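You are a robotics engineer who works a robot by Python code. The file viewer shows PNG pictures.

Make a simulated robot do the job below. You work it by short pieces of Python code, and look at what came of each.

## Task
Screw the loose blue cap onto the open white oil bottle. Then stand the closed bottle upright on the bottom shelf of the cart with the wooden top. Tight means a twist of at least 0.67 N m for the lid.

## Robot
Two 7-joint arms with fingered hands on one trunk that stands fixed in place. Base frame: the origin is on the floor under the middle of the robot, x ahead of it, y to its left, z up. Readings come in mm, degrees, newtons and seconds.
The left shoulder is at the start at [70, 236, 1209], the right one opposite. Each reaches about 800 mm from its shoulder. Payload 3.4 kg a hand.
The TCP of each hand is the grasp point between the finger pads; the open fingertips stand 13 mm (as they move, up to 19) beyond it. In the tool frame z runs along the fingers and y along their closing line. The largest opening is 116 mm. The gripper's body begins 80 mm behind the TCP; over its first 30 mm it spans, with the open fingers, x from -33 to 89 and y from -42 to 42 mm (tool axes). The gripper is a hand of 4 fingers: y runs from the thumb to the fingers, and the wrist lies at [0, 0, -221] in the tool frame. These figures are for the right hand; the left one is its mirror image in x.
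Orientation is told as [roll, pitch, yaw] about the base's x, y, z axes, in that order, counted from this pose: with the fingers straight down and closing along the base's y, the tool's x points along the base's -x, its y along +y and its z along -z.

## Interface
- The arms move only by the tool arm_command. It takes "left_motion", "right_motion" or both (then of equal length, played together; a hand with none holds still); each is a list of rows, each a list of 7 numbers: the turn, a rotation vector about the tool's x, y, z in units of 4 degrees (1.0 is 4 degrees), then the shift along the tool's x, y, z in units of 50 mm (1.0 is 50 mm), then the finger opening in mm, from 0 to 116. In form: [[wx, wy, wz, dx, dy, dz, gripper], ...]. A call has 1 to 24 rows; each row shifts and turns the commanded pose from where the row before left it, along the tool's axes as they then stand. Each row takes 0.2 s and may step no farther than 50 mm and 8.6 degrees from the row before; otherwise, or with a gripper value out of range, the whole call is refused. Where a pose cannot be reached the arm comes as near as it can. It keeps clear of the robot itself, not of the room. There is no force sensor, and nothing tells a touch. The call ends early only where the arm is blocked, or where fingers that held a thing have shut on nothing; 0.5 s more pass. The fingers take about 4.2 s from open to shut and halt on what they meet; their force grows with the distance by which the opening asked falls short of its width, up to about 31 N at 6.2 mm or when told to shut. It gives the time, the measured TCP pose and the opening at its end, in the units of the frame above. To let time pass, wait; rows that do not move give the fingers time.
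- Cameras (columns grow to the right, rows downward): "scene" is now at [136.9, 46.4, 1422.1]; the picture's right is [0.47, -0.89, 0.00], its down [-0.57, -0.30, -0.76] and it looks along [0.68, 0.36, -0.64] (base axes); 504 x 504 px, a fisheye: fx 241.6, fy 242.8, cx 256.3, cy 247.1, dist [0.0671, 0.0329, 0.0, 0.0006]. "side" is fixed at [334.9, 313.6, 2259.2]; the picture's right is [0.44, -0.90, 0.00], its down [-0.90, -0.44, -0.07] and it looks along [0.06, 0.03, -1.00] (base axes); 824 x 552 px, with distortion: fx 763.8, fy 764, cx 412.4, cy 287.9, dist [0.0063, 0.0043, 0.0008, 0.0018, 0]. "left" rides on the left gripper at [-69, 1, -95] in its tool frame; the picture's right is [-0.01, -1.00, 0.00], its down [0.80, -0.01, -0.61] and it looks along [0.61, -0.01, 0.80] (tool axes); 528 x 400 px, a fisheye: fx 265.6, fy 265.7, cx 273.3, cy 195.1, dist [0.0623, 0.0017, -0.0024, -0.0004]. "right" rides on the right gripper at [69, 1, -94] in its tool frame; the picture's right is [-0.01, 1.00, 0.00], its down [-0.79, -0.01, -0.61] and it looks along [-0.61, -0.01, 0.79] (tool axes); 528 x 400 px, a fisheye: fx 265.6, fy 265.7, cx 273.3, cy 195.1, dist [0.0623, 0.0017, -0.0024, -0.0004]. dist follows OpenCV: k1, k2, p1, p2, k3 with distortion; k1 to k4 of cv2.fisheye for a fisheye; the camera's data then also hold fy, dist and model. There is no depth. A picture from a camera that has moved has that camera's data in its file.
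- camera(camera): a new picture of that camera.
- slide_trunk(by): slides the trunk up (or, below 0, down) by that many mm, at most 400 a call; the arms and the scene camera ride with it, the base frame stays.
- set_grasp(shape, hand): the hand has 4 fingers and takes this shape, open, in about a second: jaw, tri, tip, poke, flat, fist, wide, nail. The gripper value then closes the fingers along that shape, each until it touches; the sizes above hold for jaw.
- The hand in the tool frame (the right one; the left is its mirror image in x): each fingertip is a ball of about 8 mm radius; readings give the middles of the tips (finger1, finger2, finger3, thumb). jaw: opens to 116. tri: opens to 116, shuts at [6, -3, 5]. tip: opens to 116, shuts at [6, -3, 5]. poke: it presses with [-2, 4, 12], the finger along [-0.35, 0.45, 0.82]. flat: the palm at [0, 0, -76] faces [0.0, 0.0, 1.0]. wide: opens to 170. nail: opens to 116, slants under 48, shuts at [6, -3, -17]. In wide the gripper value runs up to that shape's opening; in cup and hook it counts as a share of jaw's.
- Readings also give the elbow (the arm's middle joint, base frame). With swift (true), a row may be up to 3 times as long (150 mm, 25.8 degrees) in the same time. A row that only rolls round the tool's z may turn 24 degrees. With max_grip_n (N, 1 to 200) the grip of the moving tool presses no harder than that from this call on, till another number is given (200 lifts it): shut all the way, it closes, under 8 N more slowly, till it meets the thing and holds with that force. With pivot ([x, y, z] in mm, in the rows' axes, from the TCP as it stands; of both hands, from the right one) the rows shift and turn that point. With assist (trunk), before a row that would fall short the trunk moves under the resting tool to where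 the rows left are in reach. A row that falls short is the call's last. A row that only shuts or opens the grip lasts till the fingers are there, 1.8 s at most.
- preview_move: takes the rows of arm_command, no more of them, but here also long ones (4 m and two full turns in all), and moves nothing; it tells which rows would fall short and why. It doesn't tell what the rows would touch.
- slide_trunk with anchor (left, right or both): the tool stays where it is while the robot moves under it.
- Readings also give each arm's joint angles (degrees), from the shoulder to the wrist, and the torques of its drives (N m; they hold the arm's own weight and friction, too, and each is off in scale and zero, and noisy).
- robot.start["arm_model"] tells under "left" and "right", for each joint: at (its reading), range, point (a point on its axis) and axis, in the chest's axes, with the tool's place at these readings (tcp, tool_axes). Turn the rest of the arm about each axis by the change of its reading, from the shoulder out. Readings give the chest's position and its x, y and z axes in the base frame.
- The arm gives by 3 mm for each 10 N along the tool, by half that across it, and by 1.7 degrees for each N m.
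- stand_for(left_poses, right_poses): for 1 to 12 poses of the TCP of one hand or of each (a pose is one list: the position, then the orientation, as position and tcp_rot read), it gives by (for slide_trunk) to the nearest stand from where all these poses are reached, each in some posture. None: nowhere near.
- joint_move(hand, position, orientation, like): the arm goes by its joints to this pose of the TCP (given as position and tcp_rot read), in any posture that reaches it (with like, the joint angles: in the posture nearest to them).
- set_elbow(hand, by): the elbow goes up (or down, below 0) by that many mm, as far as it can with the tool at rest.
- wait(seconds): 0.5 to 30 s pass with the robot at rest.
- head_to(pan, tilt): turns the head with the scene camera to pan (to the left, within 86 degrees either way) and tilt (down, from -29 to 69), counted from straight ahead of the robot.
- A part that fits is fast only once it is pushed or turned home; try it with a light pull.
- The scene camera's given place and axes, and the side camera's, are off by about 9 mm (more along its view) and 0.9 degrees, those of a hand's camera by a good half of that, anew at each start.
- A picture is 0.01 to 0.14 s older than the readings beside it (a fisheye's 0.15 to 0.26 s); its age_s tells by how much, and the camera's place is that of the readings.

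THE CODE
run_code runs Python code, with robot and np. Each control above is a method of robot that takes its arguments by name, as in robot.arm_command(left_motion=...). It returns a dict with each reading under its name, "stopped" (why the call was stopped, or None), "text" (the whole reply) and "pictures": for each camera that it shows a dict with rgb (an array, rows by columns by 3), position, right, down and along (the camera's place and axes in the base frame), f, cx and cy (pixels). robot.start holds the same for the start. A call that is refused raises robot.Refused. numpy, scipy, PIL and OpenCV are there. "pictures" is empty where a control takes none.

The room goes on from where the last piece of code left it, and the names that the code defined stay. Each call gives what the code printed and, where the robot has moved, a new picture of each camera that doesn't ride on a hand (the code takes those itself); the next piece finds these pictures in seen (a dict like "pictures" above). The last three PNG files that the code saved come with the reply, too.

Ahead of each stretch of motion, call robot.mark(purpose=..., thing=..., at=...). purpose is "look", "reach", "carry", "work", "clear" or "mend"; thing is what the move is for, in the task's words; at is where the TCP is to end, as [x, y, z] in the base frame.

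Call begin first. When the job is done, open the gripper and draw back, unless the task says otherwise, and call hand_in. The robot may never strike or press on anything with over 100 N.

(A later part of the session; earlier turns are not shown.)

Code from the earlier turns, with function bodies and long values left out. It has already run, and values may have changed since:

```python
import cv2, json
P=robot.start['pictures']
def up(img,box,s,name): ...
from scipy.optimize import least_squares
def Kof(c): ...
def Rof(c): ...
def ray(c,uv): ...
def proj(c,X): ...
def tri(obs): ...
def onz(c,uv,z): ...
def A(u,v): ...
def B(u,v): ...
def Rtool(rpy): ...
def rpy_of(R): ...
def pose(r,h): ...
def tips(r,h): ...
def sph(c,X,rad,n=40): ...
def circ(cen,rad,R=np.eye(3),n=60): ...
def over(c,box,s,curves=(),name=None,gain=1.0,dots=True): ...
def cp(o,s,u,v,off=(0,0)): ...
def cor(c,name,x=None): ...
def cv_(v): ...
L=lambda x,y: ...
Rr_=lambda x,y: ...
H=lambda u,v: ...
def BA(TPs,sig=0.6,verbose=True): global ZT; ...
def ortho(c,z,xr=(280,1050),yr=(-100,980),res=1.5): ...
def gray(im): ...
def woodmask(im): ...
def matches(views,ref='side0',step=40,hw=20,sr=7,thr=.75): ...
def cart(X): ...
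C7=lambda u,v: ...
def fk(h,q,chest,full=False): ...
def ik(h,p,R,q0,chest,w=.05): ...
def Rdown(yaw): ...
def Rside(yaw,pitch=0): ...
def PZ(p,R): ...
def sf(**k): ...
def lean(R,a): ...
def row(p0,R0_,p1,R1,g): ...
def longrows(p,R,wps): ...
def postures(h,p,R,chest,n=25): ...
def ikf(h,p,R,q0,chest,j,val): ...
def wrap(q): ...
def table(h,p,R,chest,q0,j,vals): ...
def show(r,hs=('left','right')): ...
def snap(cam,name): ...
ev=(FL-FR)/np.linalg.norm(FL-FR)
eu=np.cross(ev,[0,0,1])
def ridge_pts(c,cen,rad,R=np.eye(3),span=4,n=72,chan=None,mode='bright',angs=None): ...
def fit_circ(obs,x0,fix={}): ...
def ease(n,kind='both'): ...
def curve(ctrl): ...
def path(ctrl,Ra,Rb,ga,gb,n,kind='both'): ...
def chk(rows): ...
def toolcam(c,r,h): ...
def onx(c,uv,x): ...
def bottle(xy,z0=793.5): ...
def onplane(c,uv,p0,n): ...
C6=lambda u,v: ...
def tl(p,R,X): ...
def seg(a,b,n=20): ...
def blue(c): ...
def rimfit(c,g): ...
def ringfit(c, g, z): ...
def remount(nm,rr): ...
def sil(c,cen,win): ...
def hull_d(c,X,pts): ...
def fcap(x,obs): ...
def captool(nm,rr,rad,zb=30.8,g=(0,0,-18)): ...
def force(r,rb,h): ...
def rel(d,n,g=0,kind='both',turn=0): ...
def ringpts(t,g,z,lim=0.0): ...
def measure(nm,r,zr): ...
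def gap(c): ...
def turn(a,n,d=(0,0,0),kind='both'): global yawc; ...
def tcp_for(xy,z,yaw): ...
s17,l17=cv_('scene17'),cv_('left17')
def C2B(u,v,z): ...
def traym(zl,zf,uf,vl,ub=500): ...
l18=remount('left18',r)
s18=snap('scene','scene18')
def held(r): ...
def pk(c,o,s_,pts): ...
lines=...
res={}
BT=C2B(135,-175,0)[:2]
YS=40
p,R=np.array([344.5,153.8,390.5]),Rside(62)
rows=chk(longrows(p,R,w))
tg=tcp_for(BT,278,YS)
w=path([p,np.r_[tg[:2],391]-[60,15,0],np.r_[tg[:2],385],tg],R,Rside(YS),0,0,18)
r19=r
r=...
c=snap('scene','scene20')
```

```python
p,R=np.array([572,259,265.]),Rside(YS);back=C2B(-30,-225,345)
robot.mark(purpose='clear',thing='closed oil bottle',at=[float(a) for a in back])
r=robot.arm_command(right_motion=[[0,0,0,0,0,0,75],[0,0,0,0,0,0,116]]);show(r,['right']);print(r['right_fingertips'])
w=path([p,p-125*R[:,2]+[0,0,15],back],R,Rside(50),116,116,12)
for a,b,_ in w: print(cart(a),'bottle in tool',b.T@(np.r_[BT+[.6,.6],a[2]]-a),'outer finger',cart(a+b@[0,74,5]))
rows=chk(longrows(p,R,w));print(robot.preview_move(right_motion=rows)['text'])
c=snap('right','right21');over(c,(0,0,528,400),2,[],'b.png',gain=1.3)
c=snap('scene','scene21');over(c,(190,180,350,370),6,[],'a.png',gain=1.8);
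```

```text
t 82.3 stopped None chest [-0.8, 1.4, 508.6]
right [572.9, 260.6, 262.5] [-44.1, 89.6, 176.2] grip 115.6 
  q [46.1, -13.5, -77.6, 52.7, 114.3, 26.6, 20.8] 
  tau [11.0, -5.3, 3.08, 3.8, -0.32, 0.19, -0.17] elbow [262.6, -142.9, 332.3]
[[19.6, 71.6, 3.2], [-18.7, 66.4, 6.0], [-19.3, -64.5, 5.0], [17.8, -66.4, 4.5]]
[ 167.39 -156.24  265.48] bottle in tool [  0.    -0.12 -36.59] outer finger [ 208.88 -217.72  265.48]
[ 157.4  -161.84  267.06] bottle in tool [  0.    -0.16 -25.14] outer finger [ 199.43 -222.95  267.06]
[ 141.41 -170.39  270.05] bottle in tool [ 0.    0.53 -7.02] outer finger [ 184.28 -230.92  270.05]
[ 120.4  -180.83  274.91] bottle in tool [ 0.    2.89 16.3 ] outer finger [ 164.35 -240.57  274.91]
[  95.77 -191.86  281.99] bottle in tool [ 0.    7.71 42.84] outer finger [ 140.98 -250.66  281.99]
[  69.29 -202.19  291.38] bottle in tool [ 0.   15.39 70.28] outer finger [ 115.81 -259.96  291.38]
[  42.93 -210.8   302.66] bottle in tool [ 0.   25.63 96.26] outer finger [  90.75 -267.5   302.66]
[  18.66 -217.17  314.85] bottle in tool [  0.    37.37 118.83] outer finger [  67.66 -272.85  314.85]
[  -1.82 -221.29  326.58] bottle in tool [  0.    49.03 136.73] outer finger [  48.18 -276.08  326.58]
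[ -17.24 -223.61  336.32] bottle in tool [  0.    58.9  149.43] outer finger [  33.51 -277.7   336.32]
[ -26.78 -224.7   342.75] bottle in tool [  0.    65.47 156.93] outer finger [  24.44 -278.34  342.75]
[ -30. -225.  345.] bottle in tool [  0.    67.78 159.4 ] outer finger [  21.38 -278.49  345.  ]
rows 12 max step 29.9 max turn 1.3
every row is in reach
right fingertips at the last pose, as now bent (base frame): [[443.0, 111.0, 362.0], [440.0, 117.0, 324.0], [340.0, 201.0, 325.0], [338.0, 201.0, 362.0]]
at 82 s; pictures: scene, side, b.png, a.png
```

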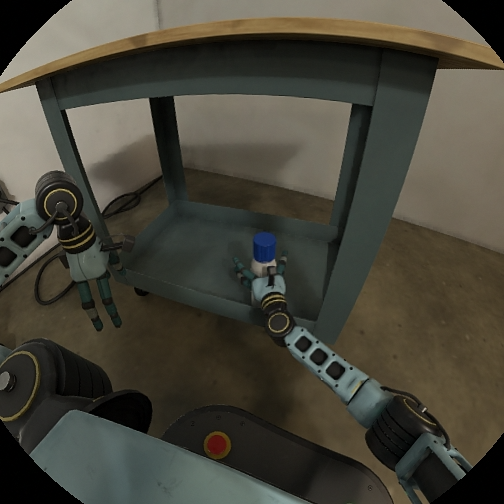

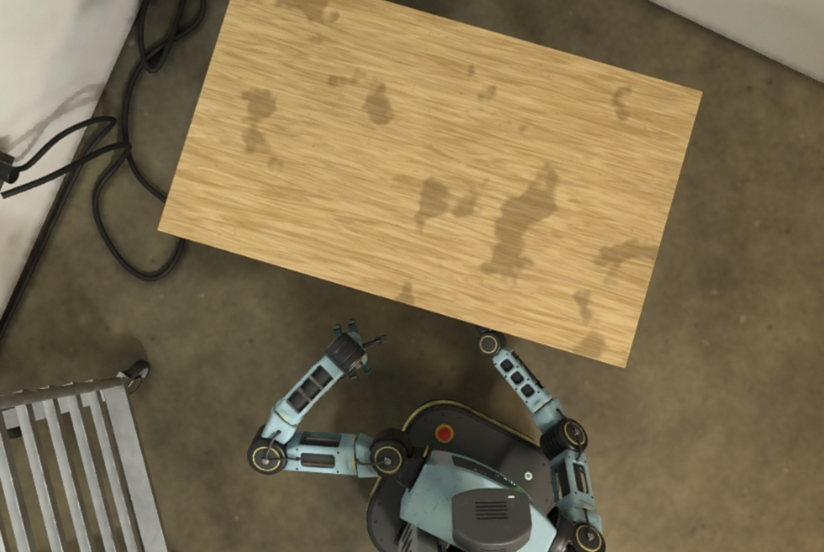

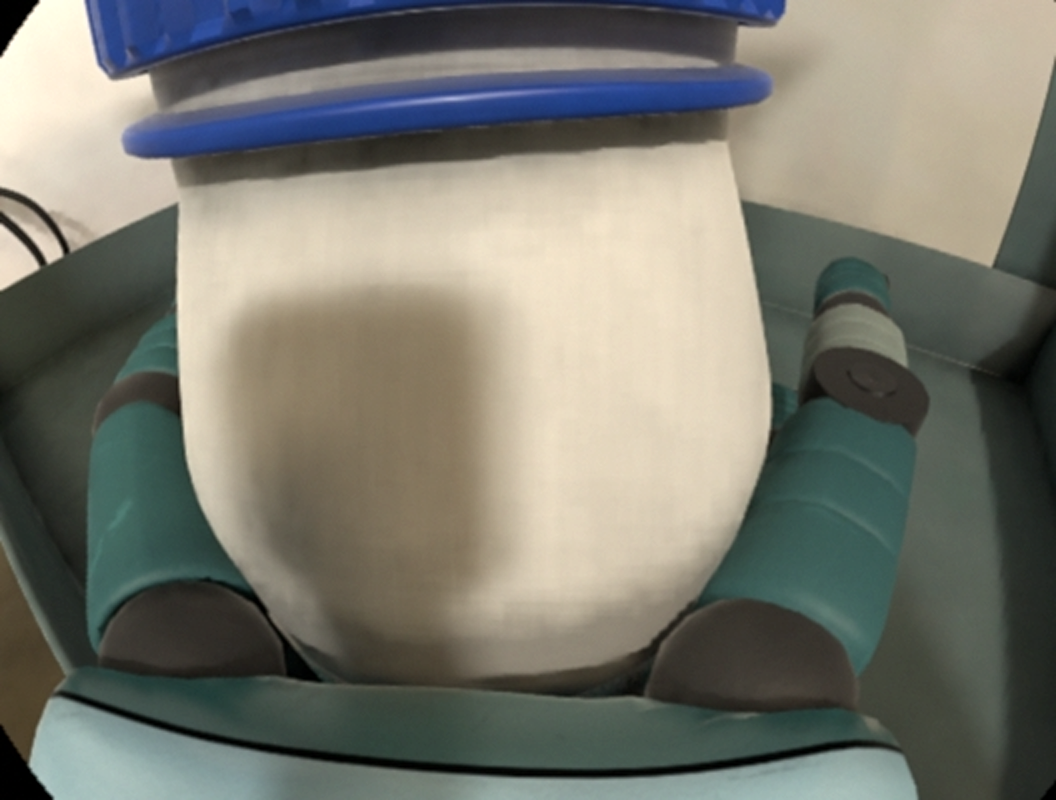

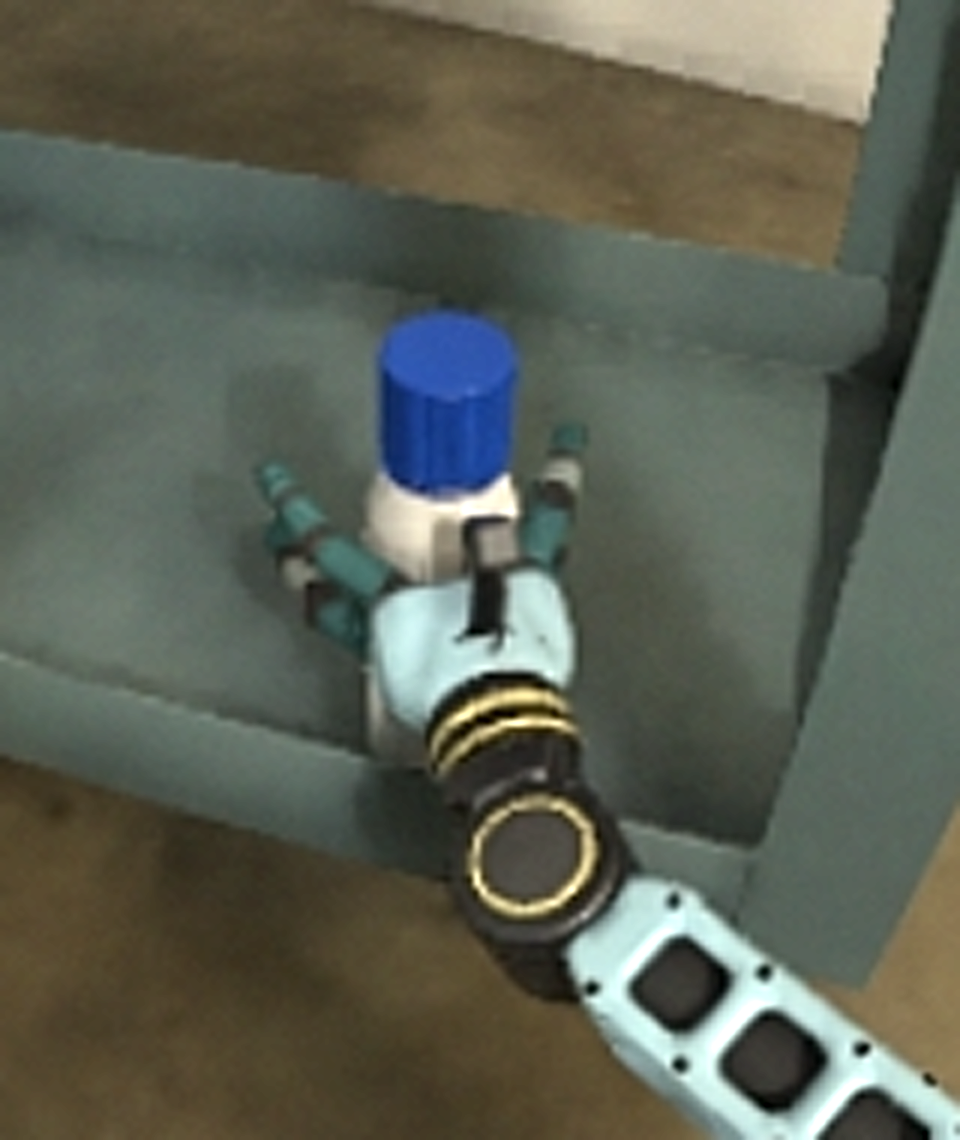

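```python
r=robot.arm_command(right_motion=rows);show(r)
cR=snap('right','right22');cS=snap('scene','scene22')
bm=bottle(BT,130)
over(cR,(0,0,528,400),2,bm,'b.png',gain=1.3);over(cS,(190,180,350,370),6,bm,'a.png',gain=1.6)
sN=snap('side','side22');g0=gray(P['side']['rgb'])[20:150,260:640];g1=gray(sN['rgb'])[20:150,260:640];print('cart shift px',cv2.phaseCorrelate(g0,g1))
```

```text
t 85.2 stopped None chest [-1.0, 1.1, 508.8]
left [234.2, 423.7, 380.0] [0.1, -0.2, -44.8] grip 115.8 
  q [100.2, 120.9, -75.7, 137.3, -76.4, 109.2, -116.7] 
  tau [-0.62, -0.83, 6.8, -1.54, 0.03, 0.01, -0.08] elbow [-45.5, 486.2, 495.6]
right [387.5, 153.0, 344.3] [-45.0, 89.8, -175.2] grip 115.6 
  q [42.4, 23.5, -86.4, 123.3, 143.9, 45.4, -13.0] 
  tau [8.43, -0.79, 4.35, 3.86, -0.67, -0.07, -0.13] elbow [247.5, -317.3, 316.2]
cart shift px ((-0.013865579118970572, 0.48035166602662116), 0.91379084462001)
at 85 s; pictures: scene, side, b.png, a.png
```

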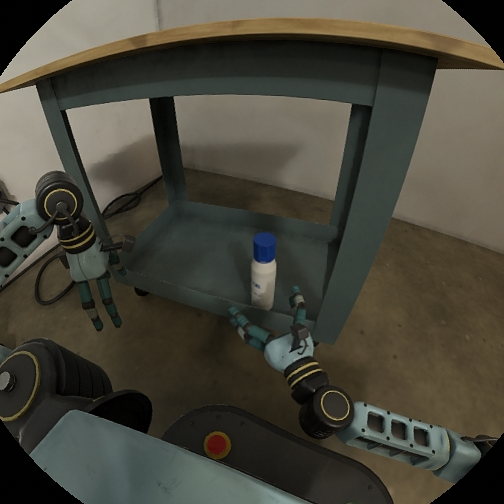

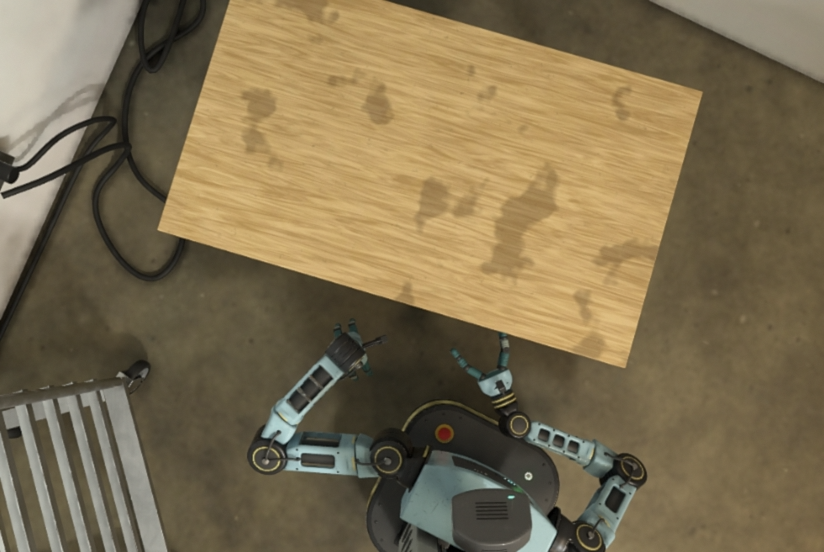

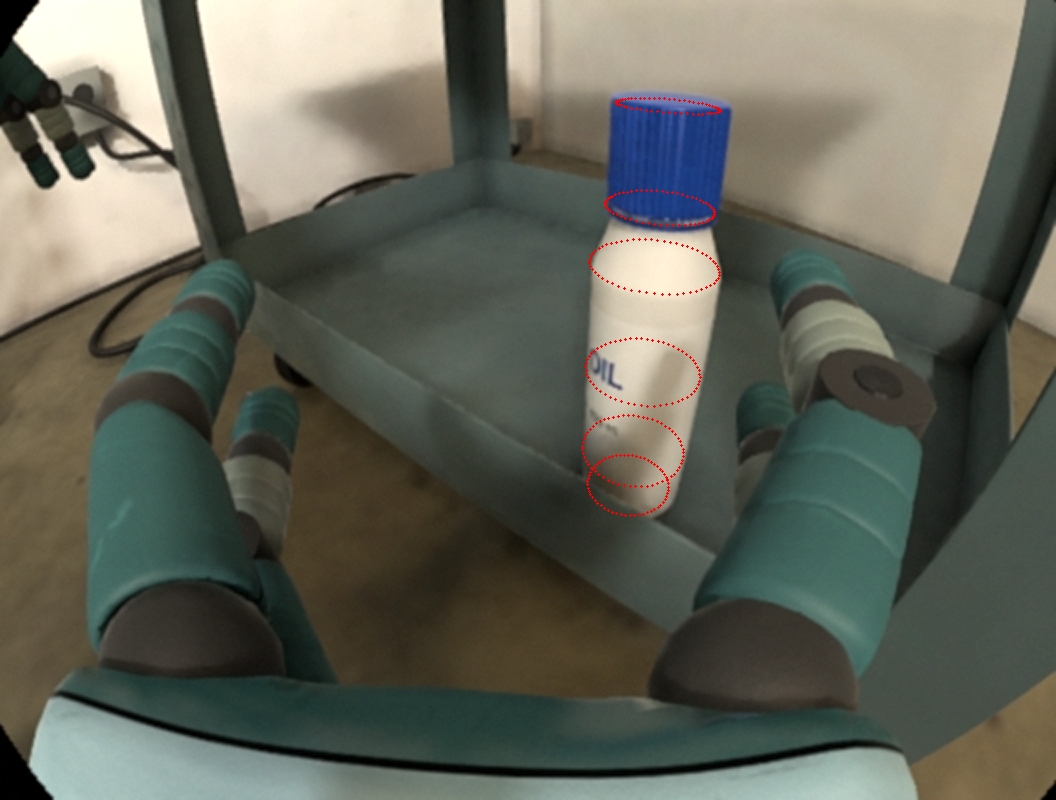

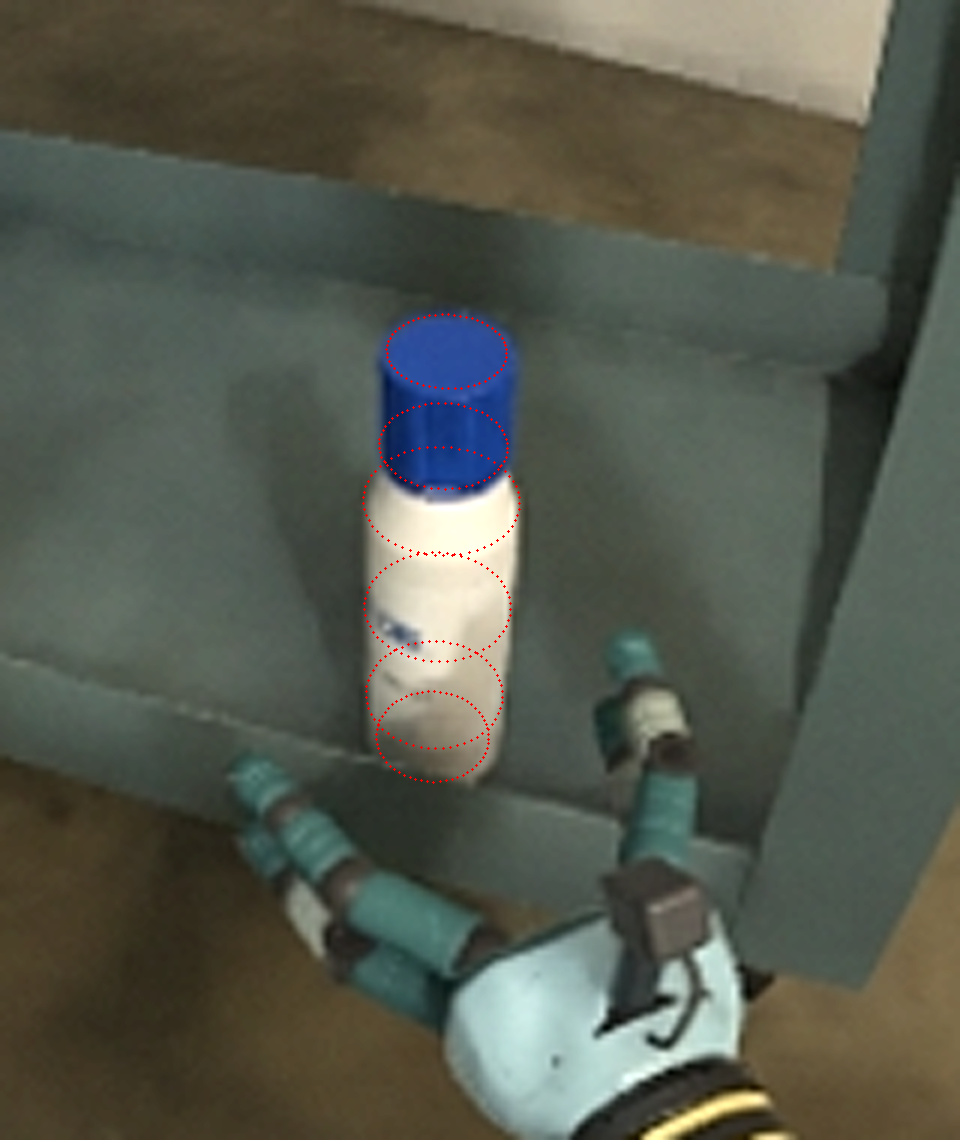

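Request:
hand_in()

```text
Handed in.
```

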